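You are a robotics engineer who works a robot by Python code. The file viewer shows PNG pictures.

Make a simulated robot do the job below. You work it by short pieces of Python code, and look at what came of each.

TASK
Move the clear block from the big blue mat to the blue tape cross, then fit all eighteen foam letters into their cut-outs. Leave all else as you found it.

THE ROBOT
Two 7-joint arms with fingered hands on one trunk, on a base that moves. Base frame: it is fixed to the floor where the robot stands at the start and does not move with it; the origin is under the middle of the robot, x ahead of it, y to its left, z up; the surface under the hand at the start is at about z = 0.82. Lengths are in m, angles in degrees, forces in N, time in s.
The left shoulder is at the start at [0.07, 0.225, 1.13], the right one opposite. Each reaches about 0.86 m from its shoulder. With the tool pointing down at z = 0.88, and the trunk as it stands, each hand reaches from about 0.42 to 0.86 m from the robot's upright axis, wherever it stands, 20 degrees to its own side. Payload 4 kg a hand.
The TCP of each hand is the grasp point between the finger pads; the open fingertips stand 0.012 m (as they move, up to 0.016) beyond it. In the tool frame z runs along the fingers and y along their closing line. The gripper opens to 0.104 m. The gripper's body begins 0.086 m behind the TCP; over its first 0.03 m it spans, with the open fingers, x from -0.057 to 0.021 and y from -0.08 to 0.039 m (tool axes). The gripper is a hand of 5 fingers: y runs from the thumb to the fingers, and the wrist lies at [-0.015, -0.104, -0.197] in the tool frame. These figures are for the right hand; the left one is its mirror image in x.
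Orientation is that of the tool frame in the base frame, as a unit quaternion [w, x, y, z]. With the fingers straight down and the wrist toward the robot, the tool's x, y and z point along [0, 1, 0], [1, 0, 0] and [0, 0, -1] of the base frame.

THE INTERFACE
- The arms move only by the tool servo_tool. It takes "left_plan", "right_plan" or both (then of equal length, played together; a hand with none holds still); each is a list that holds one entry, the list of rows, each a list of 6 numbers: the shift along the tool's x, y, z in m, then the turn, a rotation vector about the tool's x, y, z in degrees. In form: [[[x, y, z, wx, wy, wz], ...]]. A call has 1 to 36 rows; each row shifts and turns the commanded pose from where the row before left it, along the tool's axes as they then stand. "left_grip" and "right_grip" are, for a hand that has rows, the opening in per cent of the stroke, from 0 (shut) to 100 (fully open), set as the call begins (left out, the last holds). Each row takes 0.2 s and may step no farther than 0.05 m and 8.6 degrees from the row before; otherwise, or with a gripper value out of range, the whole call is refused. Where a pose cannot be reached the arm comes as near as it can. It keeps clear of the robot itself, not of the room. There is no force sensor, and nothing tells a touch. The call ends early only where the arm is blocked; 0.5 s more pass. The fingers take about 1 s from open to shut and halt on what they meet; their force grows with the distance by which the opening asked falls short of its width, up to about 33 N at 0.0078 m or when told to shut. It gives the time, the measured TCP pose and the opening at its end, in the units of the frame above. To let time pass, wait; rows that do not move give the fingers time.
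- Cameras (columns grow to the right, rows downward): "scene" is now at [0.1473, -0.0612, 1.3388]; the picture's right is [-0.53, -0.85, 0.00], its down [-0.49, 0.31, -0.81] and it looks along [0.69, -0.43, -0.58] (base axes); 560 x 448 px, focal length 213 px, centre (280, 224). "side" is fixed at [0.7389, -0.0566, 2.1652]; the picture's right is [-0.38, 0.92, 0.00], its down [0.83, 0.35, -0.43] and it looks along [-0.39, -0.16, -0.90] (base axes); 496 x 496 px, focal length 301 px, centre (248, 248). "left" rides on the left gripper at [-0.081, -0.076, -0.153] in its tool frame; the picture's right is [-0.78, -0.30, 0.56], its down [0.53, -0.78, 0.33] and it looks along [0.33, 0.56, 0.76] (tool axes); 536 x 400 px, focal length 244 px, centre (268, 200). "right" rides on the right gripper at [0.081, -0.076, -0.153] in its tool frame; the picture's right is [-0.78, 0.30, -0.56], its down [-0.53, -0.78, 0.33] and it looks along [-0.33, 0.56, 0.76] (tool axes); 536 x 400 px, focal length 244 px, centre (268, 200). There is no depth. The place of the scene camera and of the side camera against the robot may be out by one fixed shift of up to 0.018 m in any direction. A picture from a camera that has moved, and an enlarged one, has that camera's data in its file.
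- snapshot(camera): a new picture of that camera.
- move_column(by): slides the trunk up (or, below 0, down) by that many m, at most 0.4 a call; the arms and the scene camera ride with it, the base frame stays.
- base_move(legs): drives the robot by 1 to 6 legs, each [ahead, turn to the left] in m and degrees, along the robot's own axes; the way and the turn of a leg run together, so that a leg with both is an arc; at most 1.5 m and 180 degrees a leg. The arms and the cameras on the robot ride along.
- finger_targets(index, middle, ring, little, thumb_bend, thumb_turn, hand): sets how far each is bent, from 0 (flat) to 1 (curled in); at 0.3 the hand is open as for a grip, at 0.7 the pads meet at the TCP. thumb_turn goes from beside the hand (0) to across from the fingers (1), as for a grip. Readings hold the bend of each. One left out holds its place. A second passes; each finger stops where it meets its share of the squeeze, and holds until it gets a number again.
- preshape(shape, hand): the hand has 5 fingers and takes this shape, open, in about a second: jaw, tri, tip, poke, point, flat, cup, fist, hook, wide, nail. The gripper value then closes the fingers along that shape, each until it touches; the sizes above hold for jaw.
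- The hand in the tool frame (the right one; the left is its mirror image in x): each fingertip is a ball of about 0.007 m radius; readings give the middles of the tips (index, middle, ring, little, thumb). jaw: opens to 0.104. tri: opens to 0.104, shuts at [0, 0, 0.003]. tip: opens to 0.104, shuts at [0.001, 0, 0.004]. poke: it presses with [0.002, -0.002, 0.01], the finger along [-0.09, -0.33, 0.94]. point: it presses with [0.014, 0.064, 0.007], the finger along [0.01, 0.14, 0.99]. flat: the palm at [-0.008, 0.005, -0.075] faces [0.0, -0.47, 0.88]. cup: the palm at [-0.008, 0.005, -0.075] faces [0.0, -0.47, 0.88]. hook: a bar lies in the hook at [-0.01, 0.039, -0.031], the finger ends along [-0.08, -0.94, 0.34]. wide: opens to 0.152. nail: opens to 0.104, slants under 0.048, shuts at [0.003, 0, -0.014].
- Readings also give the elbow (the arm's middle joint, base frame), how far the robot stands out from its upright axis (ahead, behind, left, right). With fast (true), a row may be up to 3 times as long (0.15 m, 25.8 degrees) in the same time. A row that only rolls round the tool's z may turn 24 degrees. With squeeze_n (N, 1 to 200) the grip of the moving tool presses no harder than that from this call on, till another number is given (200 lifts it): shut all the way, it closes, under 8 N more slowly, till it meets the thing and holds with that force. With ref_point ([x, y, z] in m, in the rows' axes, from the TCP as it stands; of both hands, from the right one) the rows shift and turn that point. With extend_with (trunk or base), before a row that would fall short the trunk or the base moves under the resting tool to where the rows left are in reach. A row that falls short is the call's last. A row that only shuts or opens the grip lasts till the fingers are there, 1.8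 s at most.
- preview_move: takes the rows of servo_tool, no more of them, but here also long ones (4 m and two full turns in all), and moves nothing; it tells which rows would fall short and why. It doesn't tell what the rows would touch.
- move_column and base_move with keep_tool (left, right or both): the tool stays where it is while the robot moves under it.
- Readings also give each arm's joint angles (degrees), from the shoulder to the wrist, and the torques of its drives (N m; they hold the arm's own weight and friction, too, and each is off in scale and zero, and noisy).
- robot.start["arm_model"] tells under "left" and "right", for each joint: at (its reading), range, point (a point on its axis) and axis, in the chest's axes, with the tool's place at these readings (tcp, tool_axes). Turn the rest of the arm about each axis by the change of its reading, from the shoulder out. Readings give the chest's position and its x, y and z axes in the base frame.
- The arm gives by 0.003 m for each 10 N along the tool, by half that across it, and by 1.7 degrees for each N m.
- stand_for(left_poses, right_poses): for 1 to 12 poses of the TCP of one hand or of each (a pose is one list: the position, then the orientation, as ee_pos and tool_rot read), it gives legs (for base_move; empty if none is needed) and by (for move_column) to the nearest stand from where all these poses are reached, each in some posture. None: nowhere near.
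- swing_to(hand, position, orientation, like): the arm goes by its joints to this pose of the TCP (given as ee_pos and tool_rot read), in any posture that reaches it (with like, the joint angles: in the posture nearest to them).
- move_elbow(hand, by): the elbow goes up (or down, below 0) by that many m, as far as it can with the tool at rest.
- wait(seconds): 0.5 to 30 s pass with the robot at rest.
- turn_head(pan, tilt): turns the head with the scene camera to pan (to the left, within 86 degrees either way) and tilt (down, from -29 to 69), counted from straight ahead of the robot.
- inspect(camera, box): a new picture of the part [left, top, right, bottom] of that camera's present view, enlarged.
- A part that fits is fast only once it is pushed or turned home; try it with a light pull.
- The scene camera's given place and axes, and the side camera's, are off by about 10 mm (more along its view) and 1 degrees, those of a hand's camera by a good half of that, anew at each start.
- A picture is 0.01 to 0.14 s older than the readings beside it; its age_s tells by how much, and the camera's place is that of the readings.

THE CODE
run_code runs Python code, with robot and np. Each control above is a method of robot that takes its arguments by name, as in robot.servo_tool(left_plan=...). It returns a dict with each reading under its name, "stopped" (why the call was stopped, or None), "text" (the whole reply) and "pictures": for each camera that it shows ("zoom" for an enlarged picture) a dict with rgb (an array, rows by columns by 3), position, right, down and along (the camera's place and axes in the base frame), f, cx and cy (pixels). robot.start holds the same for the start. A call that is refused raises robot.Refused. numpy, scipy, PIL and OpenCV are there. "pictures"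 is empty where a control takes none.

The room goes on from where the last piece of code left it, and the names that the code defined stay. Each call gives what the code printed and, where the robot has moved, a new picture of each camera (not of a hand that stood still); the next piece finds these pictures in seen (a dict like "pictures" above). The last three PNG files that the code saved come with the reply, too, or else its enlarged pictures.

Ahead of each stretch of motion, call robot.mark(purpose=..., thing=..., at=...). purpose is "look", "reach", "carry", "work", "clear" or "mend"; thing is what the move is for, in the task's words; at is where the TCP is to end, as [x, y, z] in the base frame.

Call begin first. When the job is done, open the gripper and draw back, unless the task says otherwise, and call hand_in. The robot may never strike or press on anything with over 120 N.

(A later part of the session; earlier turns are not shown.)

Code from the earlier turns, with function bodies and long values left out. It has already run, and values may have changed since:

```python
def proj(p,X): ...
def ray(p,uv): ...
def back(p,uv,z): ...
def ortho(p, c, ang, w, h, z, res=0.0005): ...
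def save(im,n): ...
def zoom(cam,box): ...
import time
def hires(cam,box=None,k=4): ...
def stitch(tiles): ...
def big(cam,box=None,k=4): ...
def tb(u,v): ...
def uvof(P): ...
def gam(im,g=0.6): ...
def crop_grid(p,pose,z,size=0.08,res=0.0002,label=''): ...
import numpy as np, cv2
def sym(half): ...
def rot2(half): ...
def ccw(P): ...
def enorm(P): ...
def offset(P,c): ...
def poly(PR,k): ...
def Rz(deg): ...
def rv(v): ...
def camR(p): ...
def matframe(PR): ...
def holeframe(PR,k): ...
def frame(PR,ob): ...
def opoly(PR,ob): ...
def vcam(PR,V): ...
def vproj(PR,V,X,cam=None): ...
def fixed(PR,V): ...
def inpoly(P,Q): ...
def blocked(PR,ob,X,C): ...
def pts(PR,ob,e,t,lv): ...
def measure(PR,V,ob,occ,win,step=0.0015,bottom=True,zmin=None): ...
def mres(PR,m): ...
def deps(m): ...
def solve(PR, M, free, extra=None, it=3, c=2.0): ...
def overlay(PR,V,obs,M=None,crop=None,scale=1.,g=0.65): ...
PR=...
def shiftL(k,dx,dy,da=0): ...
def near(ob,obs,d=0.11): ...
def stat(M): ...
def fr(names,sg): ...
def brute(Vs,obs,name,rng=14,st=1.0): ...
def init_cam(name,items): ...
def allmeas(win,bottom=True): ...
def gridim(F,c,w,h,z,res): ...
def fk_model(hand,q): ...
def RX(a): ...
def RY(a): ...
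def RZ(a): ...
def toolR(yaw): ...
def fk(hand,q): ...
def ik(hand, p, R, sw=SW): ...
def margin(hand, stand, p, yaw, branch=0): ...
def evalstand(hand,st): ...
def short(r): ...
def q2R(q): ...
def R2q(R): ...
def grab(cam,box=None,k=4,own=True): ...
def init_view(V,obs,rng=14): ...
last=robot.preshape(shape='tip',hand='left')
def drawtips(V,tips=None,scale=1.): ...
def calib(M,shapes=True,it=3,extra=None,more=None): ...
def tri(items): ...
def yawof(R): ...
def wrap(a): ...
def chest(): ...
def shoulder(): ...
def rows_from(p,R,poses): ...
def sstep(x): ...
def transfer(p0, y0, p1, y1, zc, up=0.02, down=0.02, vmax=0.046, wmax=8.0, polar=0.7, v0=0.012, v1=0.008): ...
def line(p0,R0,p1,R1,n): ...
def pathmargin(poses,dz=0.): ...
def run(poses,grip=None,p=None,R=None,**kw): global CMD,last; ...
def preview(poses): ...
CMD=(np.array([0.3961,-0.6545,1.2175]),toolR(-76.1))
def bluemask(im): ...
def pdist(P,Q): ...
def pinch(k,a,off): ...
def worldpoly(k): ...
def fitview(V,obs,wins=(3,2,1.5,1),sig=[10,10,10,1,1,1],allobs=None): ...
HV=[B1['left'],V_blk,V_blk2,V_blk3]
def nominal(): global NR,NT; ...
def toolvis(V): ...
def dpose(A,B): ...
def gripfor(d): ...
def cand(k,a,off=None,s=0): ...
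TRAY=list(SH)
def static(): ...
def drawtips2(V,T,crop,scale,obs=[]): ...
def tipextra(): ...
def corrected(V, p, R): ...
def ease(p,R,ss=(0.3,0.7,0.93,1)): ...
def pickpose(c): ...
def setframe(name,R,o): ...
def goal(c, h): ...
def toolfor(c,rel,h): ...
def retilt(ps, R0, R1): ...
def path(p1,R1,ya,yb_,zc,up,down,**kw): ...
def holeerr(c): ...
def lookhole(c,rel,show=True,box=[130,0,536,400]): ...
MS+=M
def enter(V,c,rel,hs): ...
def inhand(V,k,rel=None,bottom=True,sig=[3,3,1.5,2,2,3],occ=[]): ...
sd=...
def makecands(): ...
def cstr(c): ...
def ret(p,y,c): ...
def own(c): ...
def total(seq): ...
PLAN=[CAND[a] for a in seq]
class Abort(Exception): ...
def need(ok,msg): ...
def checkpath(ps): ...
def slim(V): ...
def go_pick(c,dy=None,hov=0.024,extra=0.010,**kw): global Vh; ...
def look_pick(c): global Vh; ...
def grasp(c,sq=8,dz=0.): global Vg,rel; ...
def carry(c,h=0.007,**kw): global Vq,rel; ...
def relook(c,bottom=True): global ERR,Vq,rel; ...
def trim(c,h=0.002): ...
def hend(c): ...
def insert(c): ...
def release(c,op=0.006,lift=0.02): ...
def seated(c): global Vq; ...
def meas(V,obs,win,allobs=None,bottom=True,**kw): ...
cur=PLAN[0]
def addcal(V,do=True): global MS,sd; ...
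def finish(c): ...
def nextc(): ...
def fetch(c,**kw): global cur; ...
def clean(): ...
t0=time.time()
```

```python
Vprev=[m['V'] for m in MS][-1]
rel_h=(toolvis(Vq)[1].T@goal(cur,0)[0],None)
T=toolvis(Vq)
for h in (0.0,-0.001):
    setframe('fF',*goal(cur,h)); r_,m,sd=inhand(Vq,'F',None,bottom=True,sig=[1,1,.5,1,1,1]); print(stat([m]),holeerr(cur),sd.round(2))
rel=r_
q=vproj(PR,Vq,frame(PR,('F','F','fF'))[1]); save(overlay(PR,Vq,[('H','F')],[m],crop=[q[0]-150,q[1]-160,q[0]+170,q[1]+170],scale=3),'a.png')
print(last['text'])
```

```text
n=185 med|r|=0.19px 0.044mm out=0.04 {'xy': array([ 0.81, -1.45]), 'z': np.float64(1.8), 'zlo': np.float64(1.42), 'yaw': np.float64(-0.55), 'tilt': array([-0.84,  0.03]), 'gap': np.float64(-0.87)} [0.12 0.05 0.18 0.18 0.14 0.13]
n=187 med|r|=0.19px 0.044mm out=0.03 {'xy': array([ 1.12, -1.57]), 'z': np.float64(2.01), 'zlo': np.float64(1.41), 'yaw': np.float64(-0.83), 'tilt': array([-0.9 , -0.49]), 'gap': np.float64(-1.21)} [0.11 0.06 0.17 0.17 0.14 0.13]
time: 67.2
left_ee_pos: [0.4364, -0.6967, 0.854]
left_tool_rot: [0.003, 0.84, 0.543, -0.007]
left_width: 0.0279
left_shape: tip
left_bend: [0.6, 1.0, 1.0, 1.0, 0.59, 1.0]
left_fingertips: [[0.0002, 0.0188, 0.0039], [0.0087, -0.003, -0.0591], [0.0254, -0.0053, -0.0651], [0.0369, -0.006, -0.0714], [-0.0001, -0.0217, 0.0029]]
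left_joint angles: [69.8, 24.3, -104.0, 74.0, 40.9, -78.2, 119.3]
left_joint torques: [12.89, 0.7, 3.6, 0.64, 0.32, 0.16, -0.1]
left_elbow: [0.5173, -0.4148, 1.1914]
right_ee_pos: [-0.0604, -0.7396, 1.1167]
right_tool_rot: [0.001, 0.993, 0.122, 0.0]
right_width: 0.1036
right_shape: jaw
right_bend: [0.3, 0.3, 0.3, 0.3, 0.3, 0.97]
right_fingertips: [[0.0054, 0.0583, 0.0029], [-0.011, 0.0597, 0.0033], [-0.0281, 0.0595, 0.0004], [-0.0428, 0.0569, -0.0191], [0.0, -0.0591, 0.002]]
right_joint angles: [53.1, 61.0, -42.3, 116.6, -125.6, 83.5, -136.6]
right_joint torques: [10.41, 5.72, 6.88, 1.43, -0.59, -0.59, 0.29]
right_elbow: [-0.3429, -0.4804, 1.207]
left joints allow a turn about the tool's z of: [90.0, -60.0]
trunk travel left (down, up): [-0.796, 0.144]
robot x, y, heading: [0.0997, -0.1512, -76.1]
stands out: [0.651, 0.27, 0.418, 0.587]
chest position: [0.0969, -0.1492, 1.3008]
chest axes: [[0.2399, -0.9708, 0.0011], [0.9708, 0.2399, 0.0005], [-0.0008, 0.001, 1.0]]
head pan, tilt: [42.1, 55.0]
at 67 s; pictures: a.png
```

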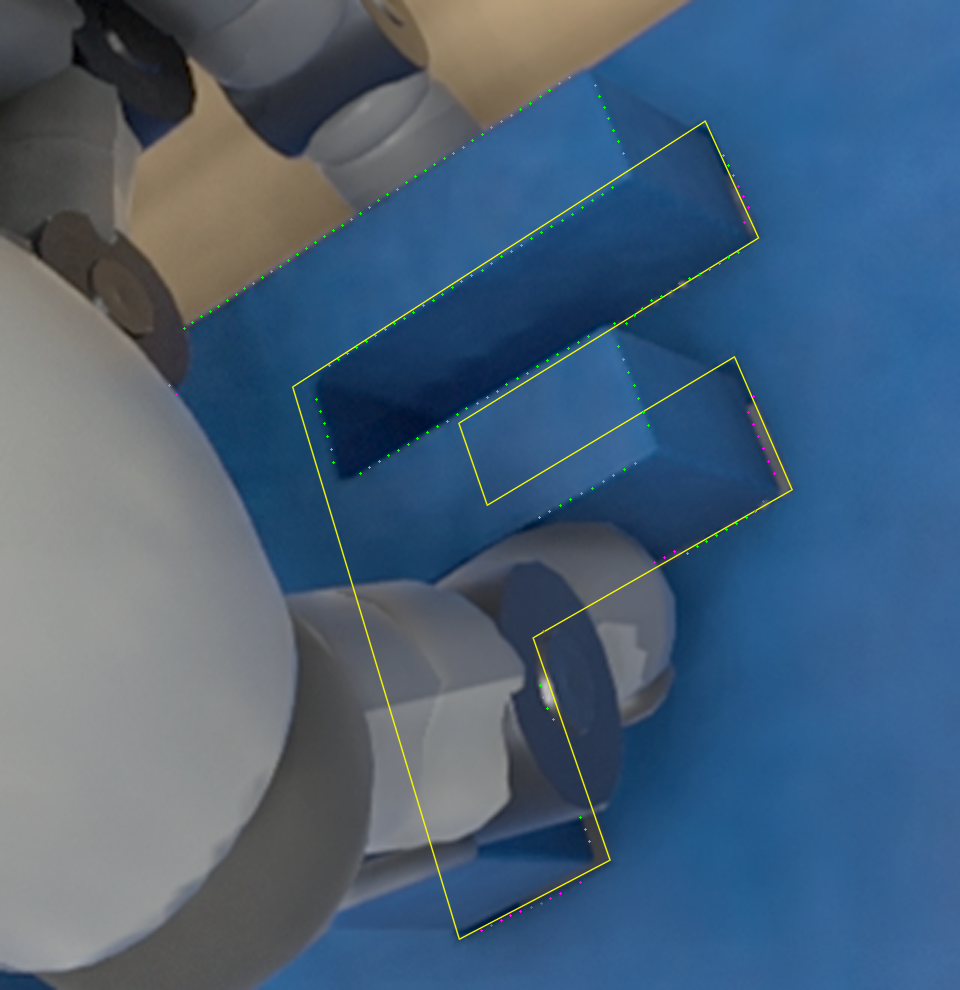

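```python
Vs=grab('scene',[300,190,393,265],6); st=[o for o in static() if o!=('H','F') and o[0]!='L']; M=fitview(Vs,st,wins=(2,1.5,1),sig=[2,2,2,.15,.15,.15]); print(stat(M),PR[Vs['own']])
q=vproj(PR,Vs,holeframe(PR,'F')[1]); save(overlay(PR,Vs,[('H','F')],crop=[q[0]-110,q[1]-110,q[0]+110,q[1]+90],scale=4.5),'a.png')
V6=grab('left',[215,200,325,320],6); V6['own']=Vq['own']
save(gam(V6['rgb'],0.6),'b.png')
Vprev=HV[-1]; print(Vprev is Vq, PR['shF'])
print(toolvis(Vq)[0],toolvis(Vprev)[0])
save(overlay(PR,Vprev,[],[Vprev['m']],crop=[200,520,560,1000],scale=2),'c.png')
```

```text
n=1546 med|r|=0.14px 0.082mm out=0.00 [ 0.2702 -1.1338  1.0163  0.1241  0.0804  0.0164]
False [23.892  -9.7028 14.5886  4.6782 17.4908 -6.253 ]
[ 0.4362 -0.6964  0.8544] [ 0.4386 -0.6979  0.862 ]
at 67 s; pictures: a.png, b.png, c.png
```

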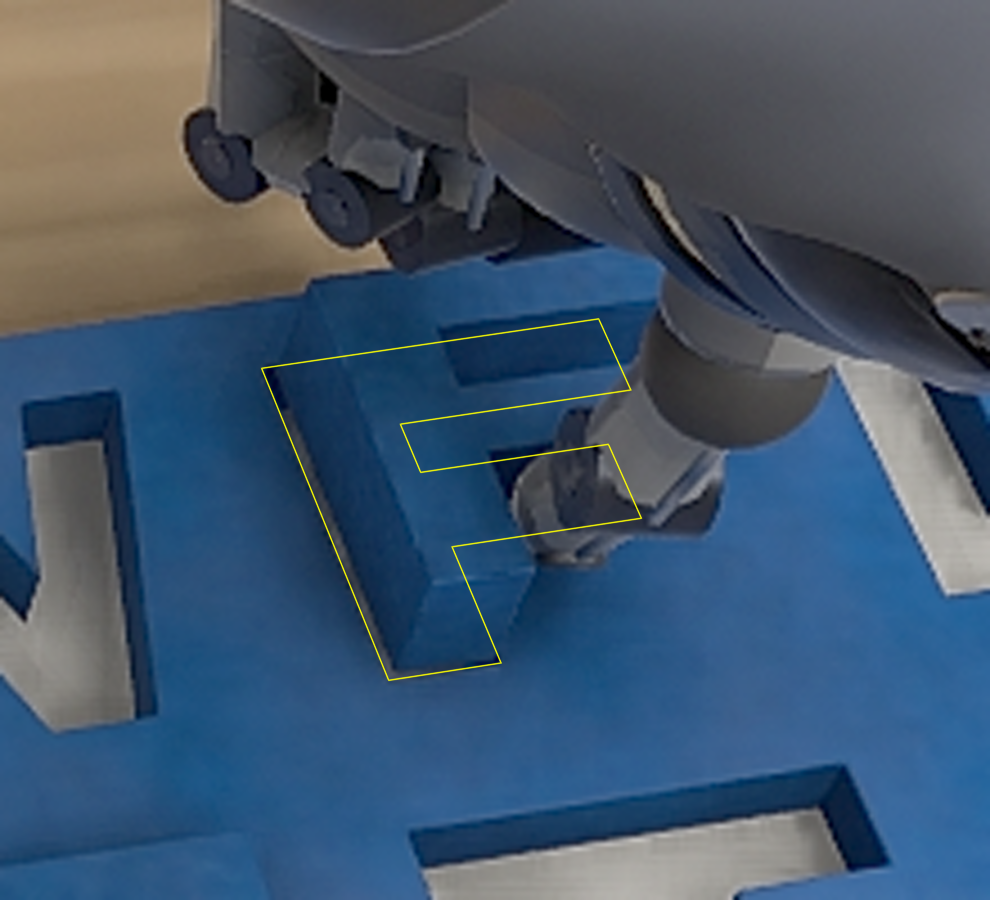

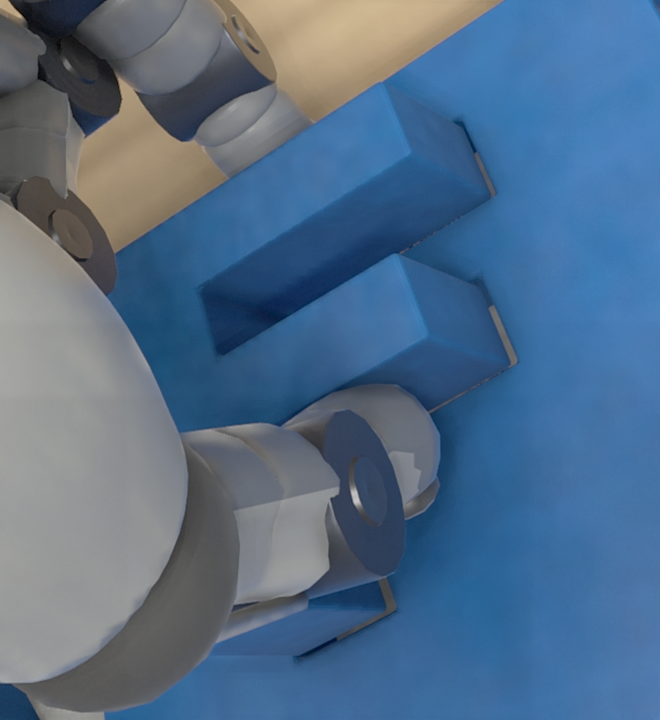

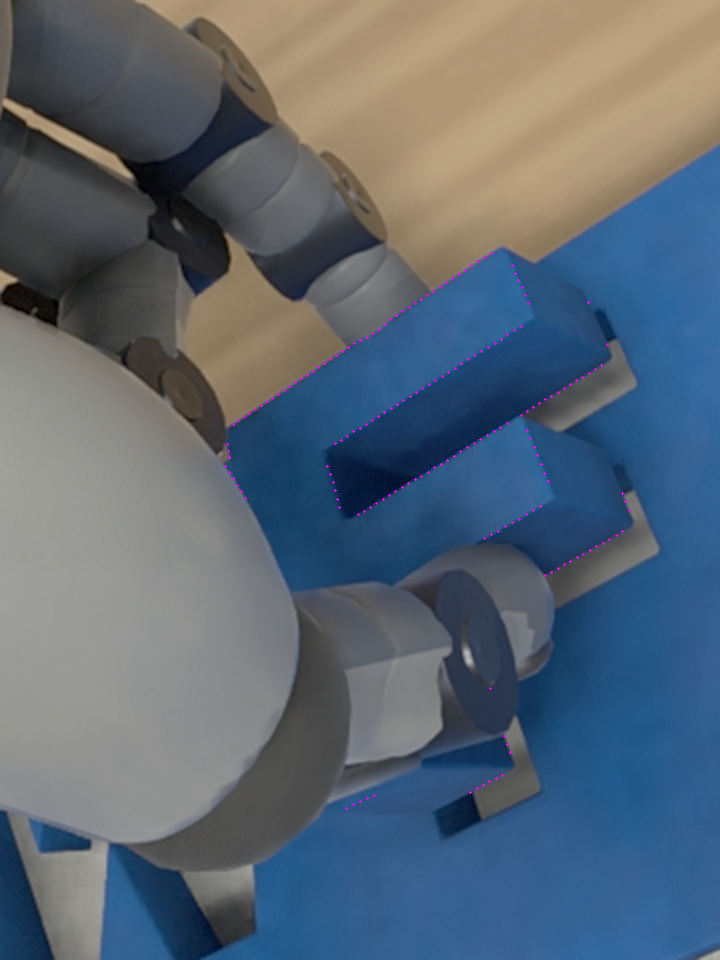

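```python
def fit2(k,Vs_,sig=[2,2,2,2,2,2],wins=(1.5,1,0.8,0.6,0.5),bottom=True):
    ob=('F',k,'f'+k)
    for win in wins:
        ms=[measure(PR,V,ob,[ob],win,step=0.001,bottom=bottom) for V in Vs_]; ms=[m for m in ms if m]; sd=solve(PR,ms,{'f'+k:(PR['f'+k].copy(),sig)})
    return ms,sd['f'+k]
for h in (-0.002,0,0.0015):
  for b in (True,False):
    setframe('fF',*goal(cur,h)); ms,sd=fit2('F',[V6,Vs],bottom=b); print(h,b,[stat([m]) for m in ms],holeerr(cur),sd.round(2))
setframe('fF',*goal(cur,0)); ms,sd=fit2('F',[V6,Vs])
def wire(V,k,im,off,scale):
    ob=('F',k,'f'+k); P,th=opoly(PR,ob);R,o=frame(PR,ob)
    for z,col in ((0,(255,0,0)),(-th,(255,0,255))):
        p=(vproj(PR,V,np.column_stack([P,z+0*P[:,0]])@R.T+o)-off)*scale-0.5; cv2.polylines(im,[(p*16).astype('i4')],True,col,1,cv2.LINE_AA,4)
    return im
q=vproj(PR,Vs,holeframe(PR,'F')[1]).astype(int); save(wire(Vs,'F',overlay(PR,Vs,[],ms,crop=[q[0]-110,q[1]-110,q[0]+110,q[1]+90],scale=4.5),q-110,4.5),'a.png')
save(wire(V6,'F',overlay(PR,V6,[('H','F')],ms,scale=1.5),0,1.5),'b.png')
```

```text
-0.002 True ['n=183 med|r|=0.27px 0.032mm out=0.09', 'n=238 med|r|=0.17px 0.099mm out=0.03'] {'xy': array([ 0.31, -0.7 ]), 'z': np.float64(0.71), 'zlo': np.float64(0.51), 'yaw': np.float64(-0.71), 'tilt': array([-0.35,  0.1 ]), 'gap': np.float64(-0.18)} [0.03 0.02 0.05 0.08 0.07 0.06]
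-0.002 False ['n=136 med|r|=0.17px 0.020mm out=0.01', 'n=182 med|r|=0.19px 0.112mm out=0.02'] {'xy': array([ 0.25, -0.62]), 'z': np.float64(0.61), 'zlo': np.float64(0.43), 'yaw': np.float64(-0.69), 'tilt': array([-0.23,  0.18]), 'gap': np.float64(-0.08)} [0.05 0.02 0.08 0.14 0.11 0.09]
0 True ['n=183 med|r|=0.27px 0.032mm out=0.09', 'n=238 med|r|=0.17px 0.099mm out=0.03'] {'xy': array([ 0.31, -0.7 ]), 'z': np.float64(0.71), 'zlo': np.float64(0.51), 'yaw': np.float64(-0.71), 'tilt': array([-0.35,  0.1 ]), 'gap': np.float64(-0.18)} [0.03 0.02 0.05 0.08 0.07 0.06]
0 False ['n=136 med|r|=0.17px 0.020mm out=0.01', 'n=182 med|r|=0.19px 0.112mm out=0.02'] {'xy': array([ 0.25, -0.62]), 'z': np.float64(0.61), 'zlo': np.float64(0.43), 'yaw': np.float64(-0.69), 'tilt': array([-0.23,  0.18]), 'gap': np.float64(-0.08)} [0.05 0.02 0.08 0.14 0.11 0.09]
0.0015 True ['n=183 med|r|=0.27px 0.031mm out=0.09', 'n=238 med|r|=0.17px 0.100mm out=0.03'] {'xy': array([ 0.31, -0.71]), 'z': np.float64(0.71), 'zlo': np.float64(0.51), 'yaw': np.float64(-0.71), 'tilt': array([-0.35,  0.1 ]), 'gap': np.float64(-0.18)} [0.03 0.02 0.05 0.08 0.07 0.06]
0.0015 False ['n=136 med|r|=0.17px 0.020mm out=0.01', 'n=182 med|r|=0.19px 0.114mm out=0.02'] {'xy': array([ 0.25, -0.61]), 'z': np.float64(0.61), 'zlo': np.float64(0.43), 'yaw': np.float64(-0.69), 'tilt': array([-0.23,  0.19]), 'gap': np.float64(-0.08)} [0.05 0.02 0.08 0.14 0.11 0.09]
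at 67 s; pictures: a.png, b.png
```

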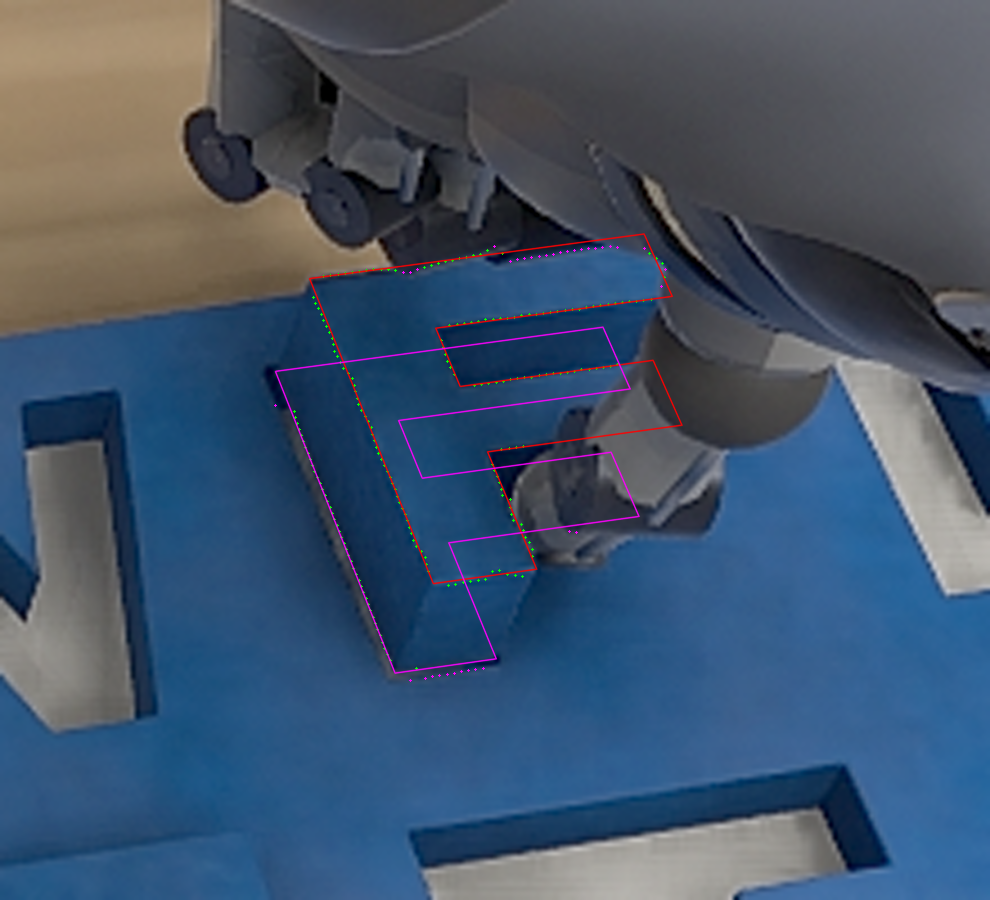

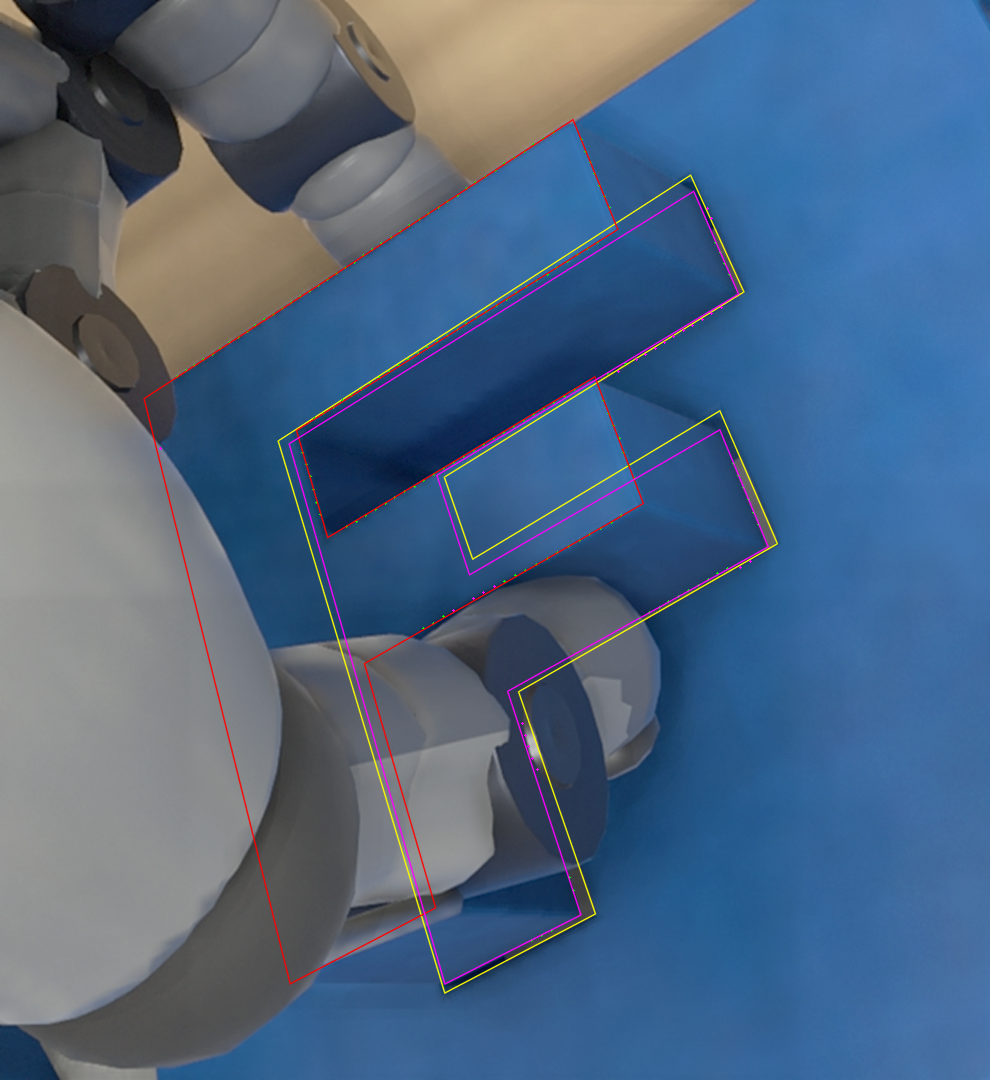

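```python
T=toolvis(Vq); R_,o_=frame(PR,('F','F','fF')); rel=(T[1].T@R_,T[1].T@(o_-T[0])+[0,0,0.0018])
EH=[(np.array([0.53,-1.64,-0.36]),np.array([0.21,0.04,0.01])),(np.array([-0.54,-1.36,0.14]),np.array([0.3,0.15,0.02])),(np.array([0.11,-0.73,0.33]),np.array([0.07,-0.07,-0.02])),(np.array([-0.92,-1.18,0.2]),np.array([0.1,0,-0.21]))]
def cmdfor(p,R,w=None):
    n=len(EH); w=np.array(w if w is not None else [0.55**(n-1-i) for i in range(n)]); w=w/w.sum()
    e=sum(a*x[0] for a,x in zip(w,EH)); r=sum(a*x[1] for a,x in zip(w,EH))
    return p-e*1e-3,rv(-r)@R
robot.mark(purpose='mend',thing='foam letter F',at=toolfor(cur,rel,0.002)[0].tolist())
tg=cmdfor(*toolfor(cur,rel,0.002),w=[1,1,1,1]); print(dpose(tg,CMD))
run([(CMD[0]+[0,0,0.6*(tg[0]-CMD[0])[2]],CMD[1]),tg])
relook(cur); EH.append(dpose(toolvis(Vq),CMD))
def scenelook(c):
    k=c['k']; p=proj(fixed(PR,{**seen_scene(),'cam':'scene'}),holeframe(PR,k)[1])
    Vs=grab('scene',[p[0]-60,p[1]-45,p[0]+60,p[1]+45],6); me=('F',k,'f'+k); st=[o for o in static() if o!=('H',k) and o[0]!='L' and o!=me]
    M=fitview(Vs,st,wins=(2,1.5,1),sig=[2,2,2,.15,.15,.15],allobs=st+[me]); return Vs,M
def seen_scene(): return dict(robot.snapshot(camera='scene')['pictures']['scene'])
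Vs,M=scenelook(cur); print(stat(M)); f1=PR['fF'].copy(); ms,sd=fit2('F',[Vq,Vs],wins=(0.8,0.6)); print([stat([m]) for m in ms],holeerr(cur))
```

```text
(array([0.06, 0.26, 9.68]), array([-0.55, -0.42,  0.56]))
t=68.0 rows=2 stopped=None err mm [-0.4  0.2  0.8] deg [-0.15  0.16 -0.29] w=27.9 q [70.0, 24.9, -103.7, 75.5, 40.4, -79.2, 120.3] chest z 1.3015
  view n=1070 med|r|=0.16px 0.039mm out=0.00 | letter n=178 med|r|=0.11px 0.025mm out=0.01 sd [0.1  0.05 0.16 0.16 0.13 0.12] slip [-0.1   0.04 -0.98] [ 0.72  0.08 -0.15]
  ERR xy [-0.77 -0.7 ] z 3.62 yaw -0.14 tilt [-0.8  -0.16] gap -0.00 tool-cmd [-0.29 -0.27  0.72] [-0.02  0.2  -0.32] tips [0.0004, 0.0198, 0.0041] [-0.0001, -0.0217, 0.0029]
n=2136 med|r|=0.15px 0.085mm out=0.00
['n=178 med|r|=0.13px 0.030mm out=0.01', 'n=231 med|r|=0.22px 0.129mm out=0.03'] {'xy': array([-0.8 , -0.62]), 'z': np.float64(3.49), 'zlo': np.float64(3.02), 'yaw': np.float64(-0.24), 'tilt': array([-0.78, -0.3 ]), 'gap': np.float64(-0.08)}
at 68 s; pictures: scene, left, side, a.png
```

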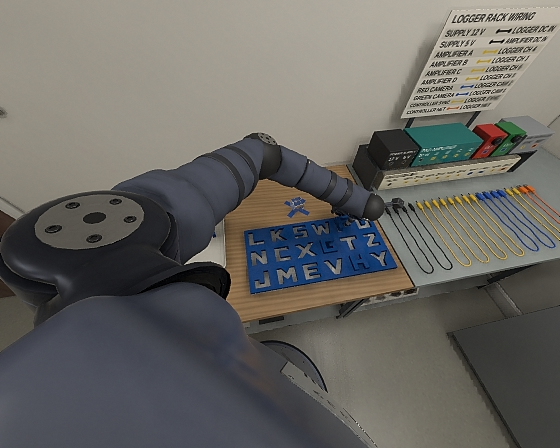

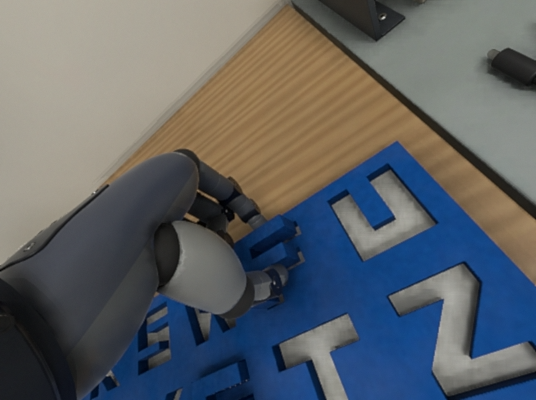

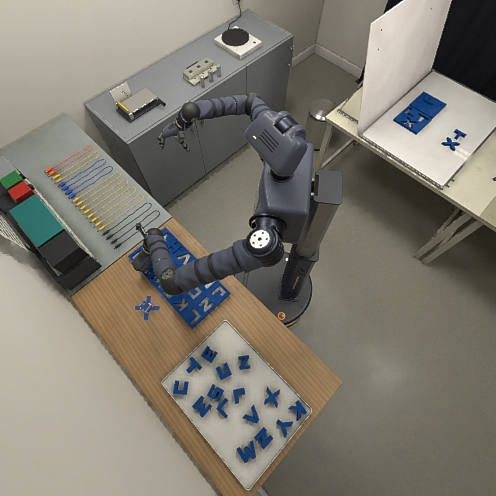

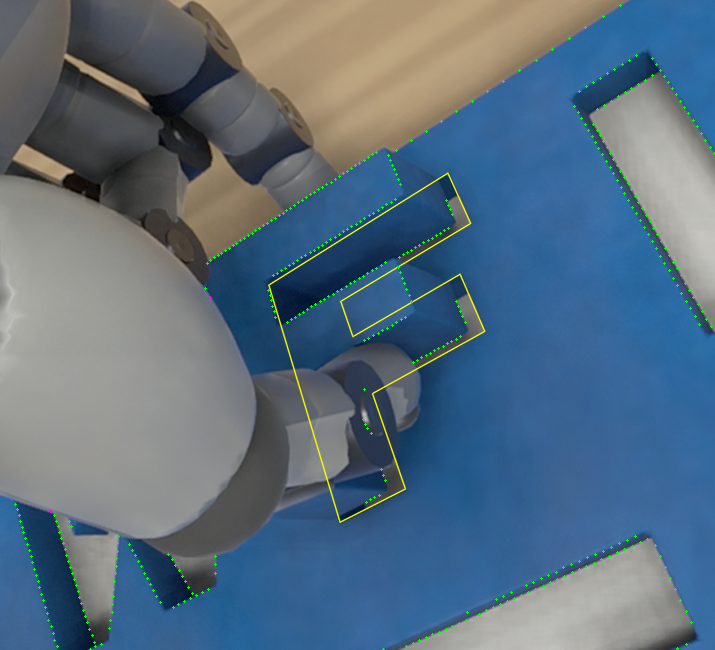

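```python
robot.mark(purpose='mend',thing='foam letter F',at=toolfor(cur,rel,-0.002)[0].tolist())
w=[1,1,1,1,0.3]
ps=[cmdfor(*toolfor(cur,rel,h),w=w) for h in (0.002,0.0008,-0.0004,-0.0018)]; print(dpose(ps[-1],CMD))
run(ps); r0=rel
relook(cur,bottom=False)
Vs,M=scenelook(cur); ms,sd=fit2('F',[Vq,Vs],wins=(1.5,0.8,0.6),bottom=False); print([stat([m]) for m in ms],holeerr(cur))
```

```text
(array([ 0.02, -0.01, -4.7 ]), array([-0.35, -0.65, -0.11]))
t=69.1 rows=4 stopped=None err mm [-1.7 -0.1  0. ] deg [ 0.22 -0.27 -0.  ] w=28.9 q [69.6, 24.0, -104.0, 74.4, 39.6, -79.5, 120.6] chest z 1.3015
  view n=1034 med|r|=0.15px 0.036mm out=0.00 | letter n=135 med|r|=0.09px 0.022mm out=0.01 sd [0.28 0.1  0.45 0.27 0.33 0.17] slip [ 0.05  0.56 -0.56] [1.49 1.91 0.15]
  ERR xy [-0.58  0.11] z -0.12 yaw -0.22 tilt [-1.34  2.1 ] gap 0.17 tool-cmd [-0.26 -1.42  1.22] [ 0.27 -0.15 -0.14] tips [0.0004, 0.0198, 0.0041] [-0.001, -0.0221, 0.0023]
['n=135 med|r|=0.11px 0.026mm out=0.00', 'n=165 med|r|=0.19px 0.112mm out=0.04'] {'xy': array([-0.7 ,  0.27]), 'z': np.float64(-0.33), 'zlo': np.float64(-1.77), 'yaw': np.float64(-0.13), 'tilt': array([-1.18,  2.2 ]), 'gap': np.float64(0.09)}
at 69 s; pictures: scene, left, side, a.png
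```

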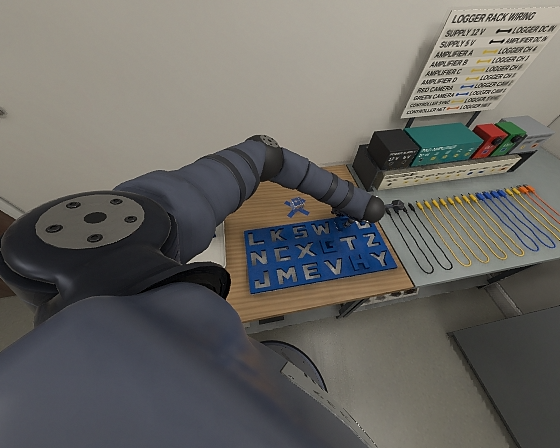

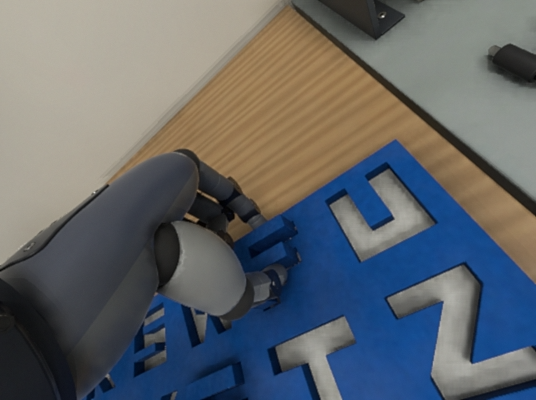

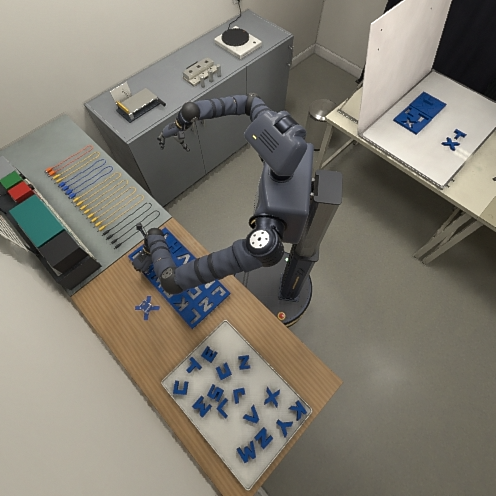

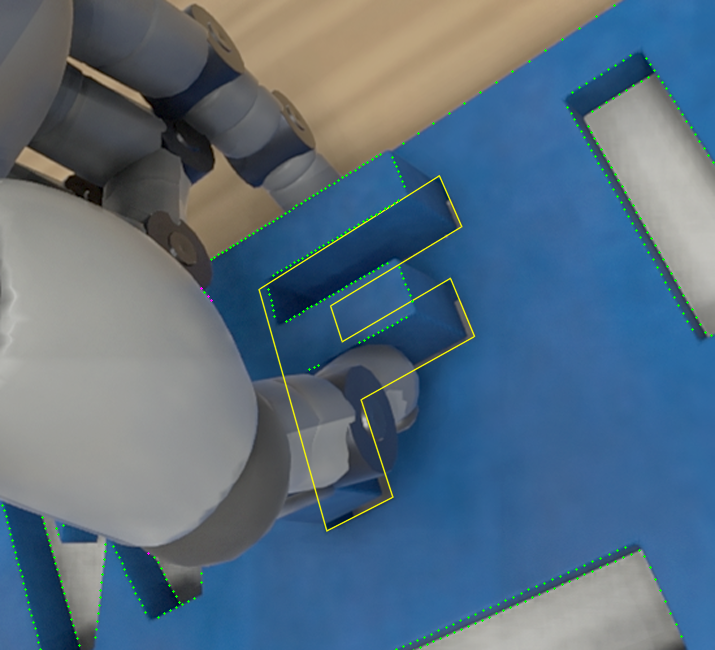

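```python
T=toolvis(Vq); R_,o_=frame(PR,('F','F','fF')); rel=(T[1].T@R_,T[1].T@(o_-T[0])); EH.append(dpose(T,CMD))
def tgtfor(c,rel,h,dxy=(0,0),tilt=(0,0),dyaw=0):
    R,o=goal(c,h); th=PR['th'][0]*1e-3; b=o-[0,0,th]+R@np.r_[dxy,0]*1e-3; R2=R@rv([tilt[0],tilt[1],dyaw]); o=b+R2[:,2]*th
    Rt=R2@rel[0].T; return o-Rt@rel[1],Rt
w=[1,1,1,1,0.3,1.5]
ps=[cmdfor(*tgtfor(cur,rel,h,dxy=(0.25,0.1),tilt=(-0.5,0.3)),w=w) for h in (-0.0003,-0.001,-0.0025)]
print([dpose(p,CMD) for p in ps])
robot.mark(purpose='mend',thing='foam letter F',at=ps[-1][0].tolist())
run(ps)
relook(cur,bottom=False)
Vs,M=scenelook(cur); ms,sd=fit2('F',[Vq,Vs],wins=(1.5,0.8,0.6),bottom=False); print([stat([m]) for m in ms],holeerr(cur))
```

```text
[(array([-0.51, -0.34,  1.08]), array([-1.93, -0.02,  0.09])), (array([-0.51, -0.34,  0.38]), array([-1.93, -0.02,  0.09])), (array([-0.51, -0.34, -1.12]), array([-1.93, -0.02,  0.09]))]
t=70.1 rows=3 stopped=None err mm [-0.  -0.3  0.6] deg [-0.07  0.21 -0.21] w=28.9 q [69.1, 24.8, -104.1, 76.1, 37.6, -79.1, 123.0] chest z 1.3015
  view n=1031 med|r|=0.17px 0.042mm out=0.01 | letter n=132 med|r|=0.11px 0.026mm out=0.02 sd [0.29 0.09 0.46 0.26 0.33 0.18] slip [0.55 0.47 0.39] [-0.76 -2.36 -0.09]
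  ERR xy [ 0.22 -0.19] z -1.61 yaw -0.04 tilt [ 0.11 -2.12] gap 0.59 tool-cmd [-1.   -0.47  1.67] [ 0.19  0.13 -0.18] tips [0.0004, 0.0198, 0.0041] [-0.001, -0.0221, 0.0023]
['n=134 med|r|=0.08px 0.020mm out=0.01', 'n=145 med|r|=0.14px 0.083mm out=0.01'] {'xy': array([ 0.36, -0.39]), 'z': np.float64(-1.36), 'zlo': np.float64(-2.29), 'yaw': np.float64(0.12), 'tilt': array([-0.05, -2.17]), 'gap': np.float64(0.38)}
at 70 s; pictures: scene, side, a.png
```

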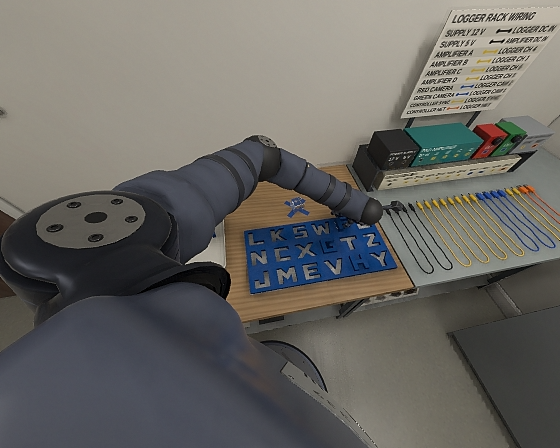

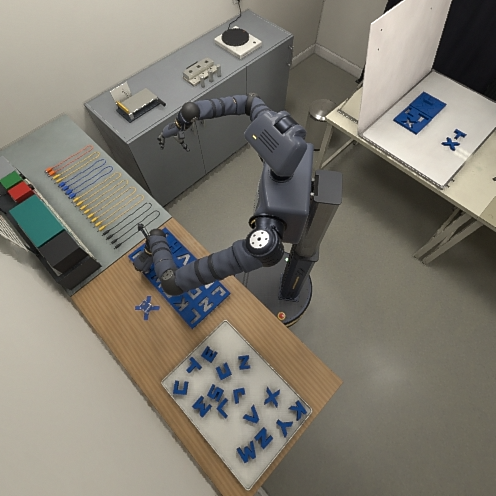

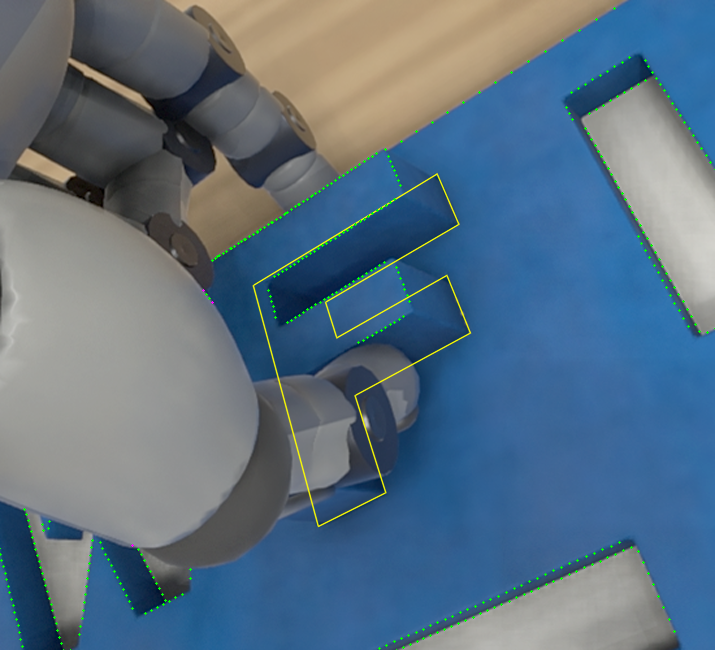

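```python
T=toolvis(Vq); R_,o_=frame(PR,('F','F','fF')); rel=(T[1].T@R_,T[1].T@(o_-T[0])); EH.append(dpose(T,CMD))
w=[1,1,1,1,0.3,1,1]
ps=[cmdfor(*tgtfor(cur,rel,h),w=w) for h in (-0.003,-0.0055)]
print([dpose(p,CMD) for p in ps])
robot.mark(purpose='carry',thing='foam letter F',at=ps[-1][0].tolist())
run(ps)
relook(cur,bottom=False)
Vs,M=scenelook(cur); ms,sd=fit2('F',[Vq,Vs],wins=(1.5,0.8,0.6),bottom=False); print([stat([m]) for m in ms],holeerr(cur), hend(cur))
```

```text
[(array([-0.45,  0.15, -0.62]), array([ 1.99, -0.79, -0.19])), (array([-0.45,  0.15, -3.12]), array([ 1.99, -0.79, -0.19]))]
t=70.8 rows=2 stopped=None err mm [-1.2 -0.4  0.8] deg [0.26 0.18 0.12] w=28.9 q [69.0, 23.3, -104.0, 73.6, 39.0, -79.6, 120.8] chest z 1.3013
  view n=1037 med|r|=0.17px 0.042mm out=0.01 | letter n=132 med|r|=0.11px 0.025mm out=0.02 sd [0.29 0.1  0.46 0.26 0.33 0.17] slip [ 0.04  0.01 -0.09] [0.33 0.81 0.06]
  ERR xy [ 0.4  -0.49] z -4.73 yaw 0.10 tilt [-0.5  0.8] gap 0.29 tool-cmd [-0.91 -1.63  1.19] [0.23 0.2  0.05] tips [0.0004, 0.0198, 0.0041] [0.0007, -0.0208, 0.002]
['n=130 med|r|=0.12px 0.029mm out=0.02', 'n=167 med|r|=0.16px 0.096mm out=0.04'] {'xy': array([ 0.3 , -0.42]), 'z': np.float64(-4.82), 'zlo': np.float64(-5.42), 'yaw': np.float64(0.29), 'tilt': array([-0.39,  1.01]), 'gap': np.float64(0.28)} -0.00672432379790527
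at 71 s; pictures: scene, left, side, a.png
```

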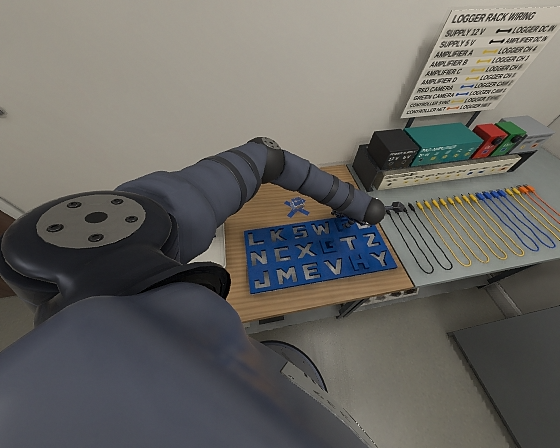

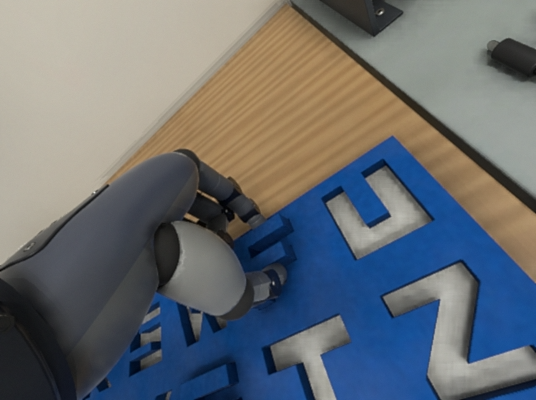

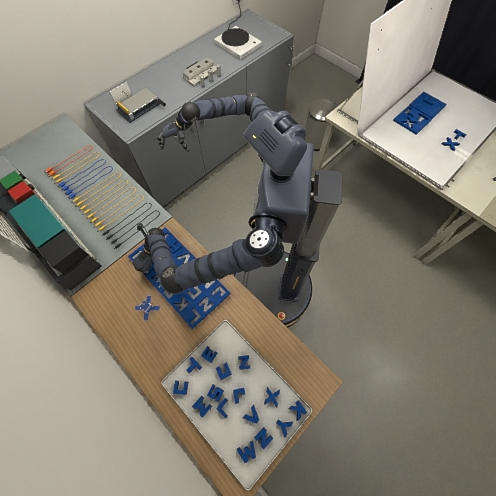

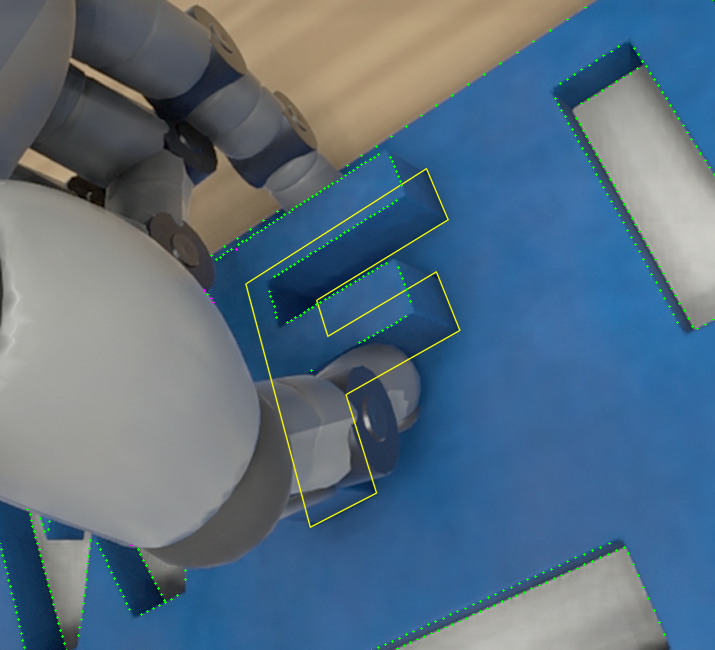

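```python
run([(CMD[0]-[0,0,0.002],CMD[1])]); release(cur); clean()
```

```text
t=71.2 rows=1 stopped=None err mm [-0.9  0.2  2.7] deg [0.1  0.22 0.12] w=28.6 q [68.8, 23.3, -104.0, 73.4, 38.9, -79.4, 120.8] chest z 1.3009
t=73.3 rows=5 stopped=None err mm [-2.8 -0.6  0.6] deg [ 0.1   0.21 -0.04] w=39.6 q [70.3, 24.5, -103.0, 76.5, 39.5, -81.8, 120.3] chest z 1.302
SEATED? F n=156 med|r|=0.12px 0.031mm out=0.00 xy [ 0.22 -0.14] z -11.35 yaw 0.39 tilt [-0.21  0.26] sd [0.28 0.1  0.5  0.25 0.38 0.16]
at 73 s; pictures: scene, left, side, c.png
```

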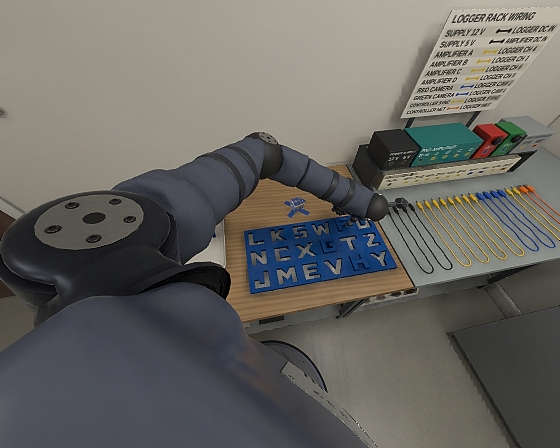

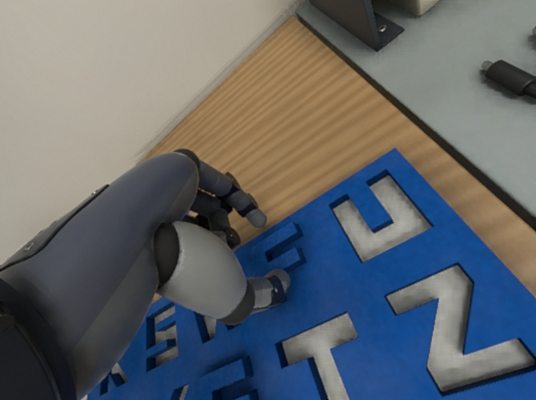

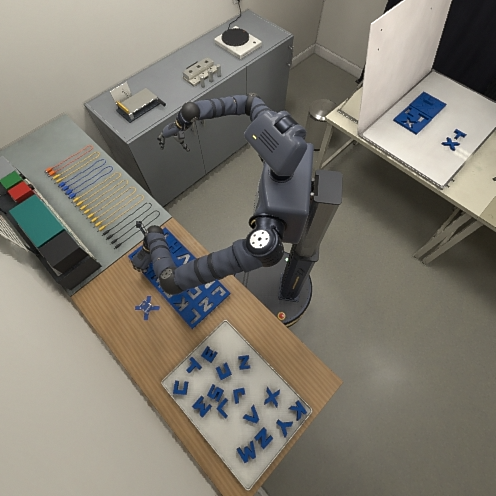

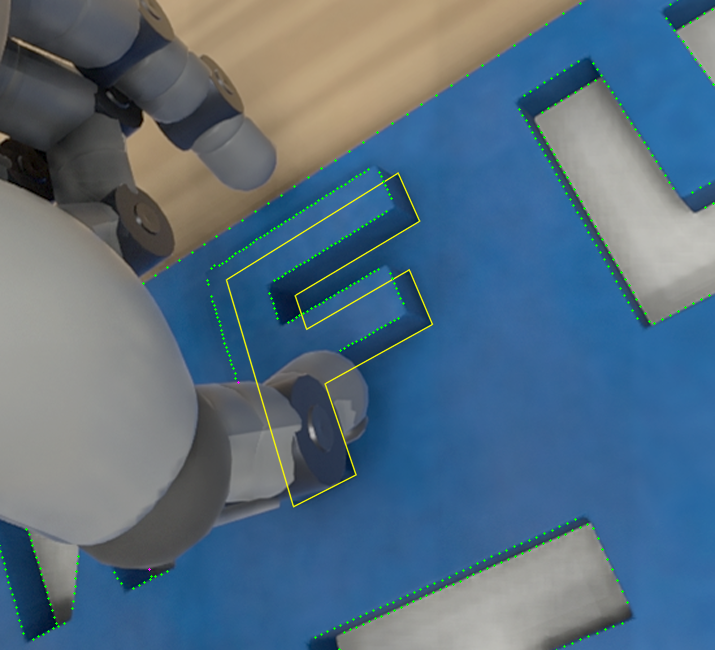

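```python
LOG=[]
def note_err():
    EH.append(dpose(toolvis(Vq),CMD)); LOG.append((cur['k'],CMD,last['left_joint angles'],EH[-1],dict(ERR)))
def fetch(c,**kw):
    global cur,EH
    cur=c; print(cstr(c)); go_pick(c,**kw); addcal(Vh); grasp(c); bring(c)
def bring(c):
    global EH
    carry(c,h=0.012); addcal(Vq,False); HV.append(Vq); EH=[]; note_err()
def trim(c,h=0.0025):
    robot.mark(purpose='carry',thing='foam letter '+c['k'],at=toolfor(c,rel,-0.006)[0].tolist())
    z=ERR['z']*1e-3; hs=[z-(z-h)*s for s in (0.2,0.65,1)] if z-h>0.003 else [z-(z-h)*s for s in (0.3,1)]
    need(run([cmdfor(*tgtfor(c,rel,x)) for x in hs]),'stopped'); relook(c); note_err()
def insert(c,he=-0.006):
    he=max(he,hend(c)+0.0008); z=ERR['z']*1e-3
    # keep the present tilt unless it is large; aim the underside at the middle of the cut-out
    tl=ERR['tilt'] if np.abs(ERR['tilt']).max()<0.6 else (0,0)
    hs=[max(z-0.0008,0.0012),0.0003,-0.0012,-0.0035,he]
    p0,R0=cmdfor(*tgtfor(c,rel,0,tilt=tl)); print('  last correction',*dpose((p0+[0,0,z],R0),CMD))
    robot.mark(purpose='carry',thing='foam letter '+c['k'],at=toolfor(c,rel,he)[0].tolist())
    need(run([(p0+[0,0,h],R0) for h in hs]),'stopped'); relook(c,bottom=False); note_err()
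    need(ERR['z']<he*1e3+2.2 and np.abs(ERR['tilt']).max()<3 and ERR['gap']>-0.5 and EH[-1][0][2]-EH[-2][0][2]<2,'insertion')
def finish(c):
    trim(c)
    if ERR['gap']<-0.6 or ERR['z']>4.5: trim(c,0.0017)
    insert(c); release(c); clean()
fetch(nextc()); finish(cur)
```

```text
C a0 off-3 s0 y0 -73 y1 -23 margin 13 (48 20) span 65 rim 15 n 13 {}
path rows 15 margin 35 wall gap 0.06 | every row is in reach
t=77.0 rows=15 stopped=None err mm [ 0.2 -0.3  0.8] deg [-0.1  -0.13 -0.11] w=59.2 q [101.0, 98.4, -146.1, 73.8, 156.0, -19.5, -72.0] chest z 1.3003
hover view n=473 med|r|=0.25px 0.056mm out=0.02 own [ 0.49 -0.24  0.22  0.09  0.22  0.05] | letter n=211 med|r|=0.22px 0.060mm out=0.00 tool-cmd [-0.1  -0.27  0.63] [ 0.05  0.06 -0.09]
cal h 25.439 th 21.21 clr 0.821 dep 11.25 zmat 836.49 ztray 824.30 mat [ 406.45 -549.28 -113.14] left [ 0.48  0.39  4.3  -0.04  0.12  0.12]
t=77.7 rows=3 stopped=None err mm [-1.1 -0.4 19.4] deg [ 0.01 -0.25 -0.14] w=59.2 q [99.5, 96.6, -147.9, 73.1, 165.2, -18.5, -79.2] chest z 1.3026
t=80.8 rows=1 stopped=None err mm [-1.1  0.1 19.5] deg [ 0.01 -0.25 -0.14] w=0.0 q [99.5, 96.7, -147.8, 73.1, 165.0, -18.5, -79.1] chest z 1.3026
tips [-0.0019  0.0034  0.0038] [-0.0007 -0.0082  0.0025] span 11.6 of 64.8
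grasp: tool-wanted [-1.01  0.81 19.6 ] [ 0.12 -0.04 -0.07] | letter n=259 med|r|=0.07px 0.020mm out=0.00 moved [ 0.05  0.06  0.04  0.17 -0.03  0.15] tip depth -14.9 -16.1
Traceback (most recent call last):
  File "code47", line 28, in <module>
    fetch(nextc()); finish(cur)
    ~~~~~^^^^^^^^^
  File "code47", line 7, in fetch
    cur=c; print(cstr(c)); go_pick(c,**kw); addcal(Vh); grasp(c); bring(c)
                                                        ~~~~~^^^
Abort: grasp
at 81 s; pictures: scene, left, side, b.png
```

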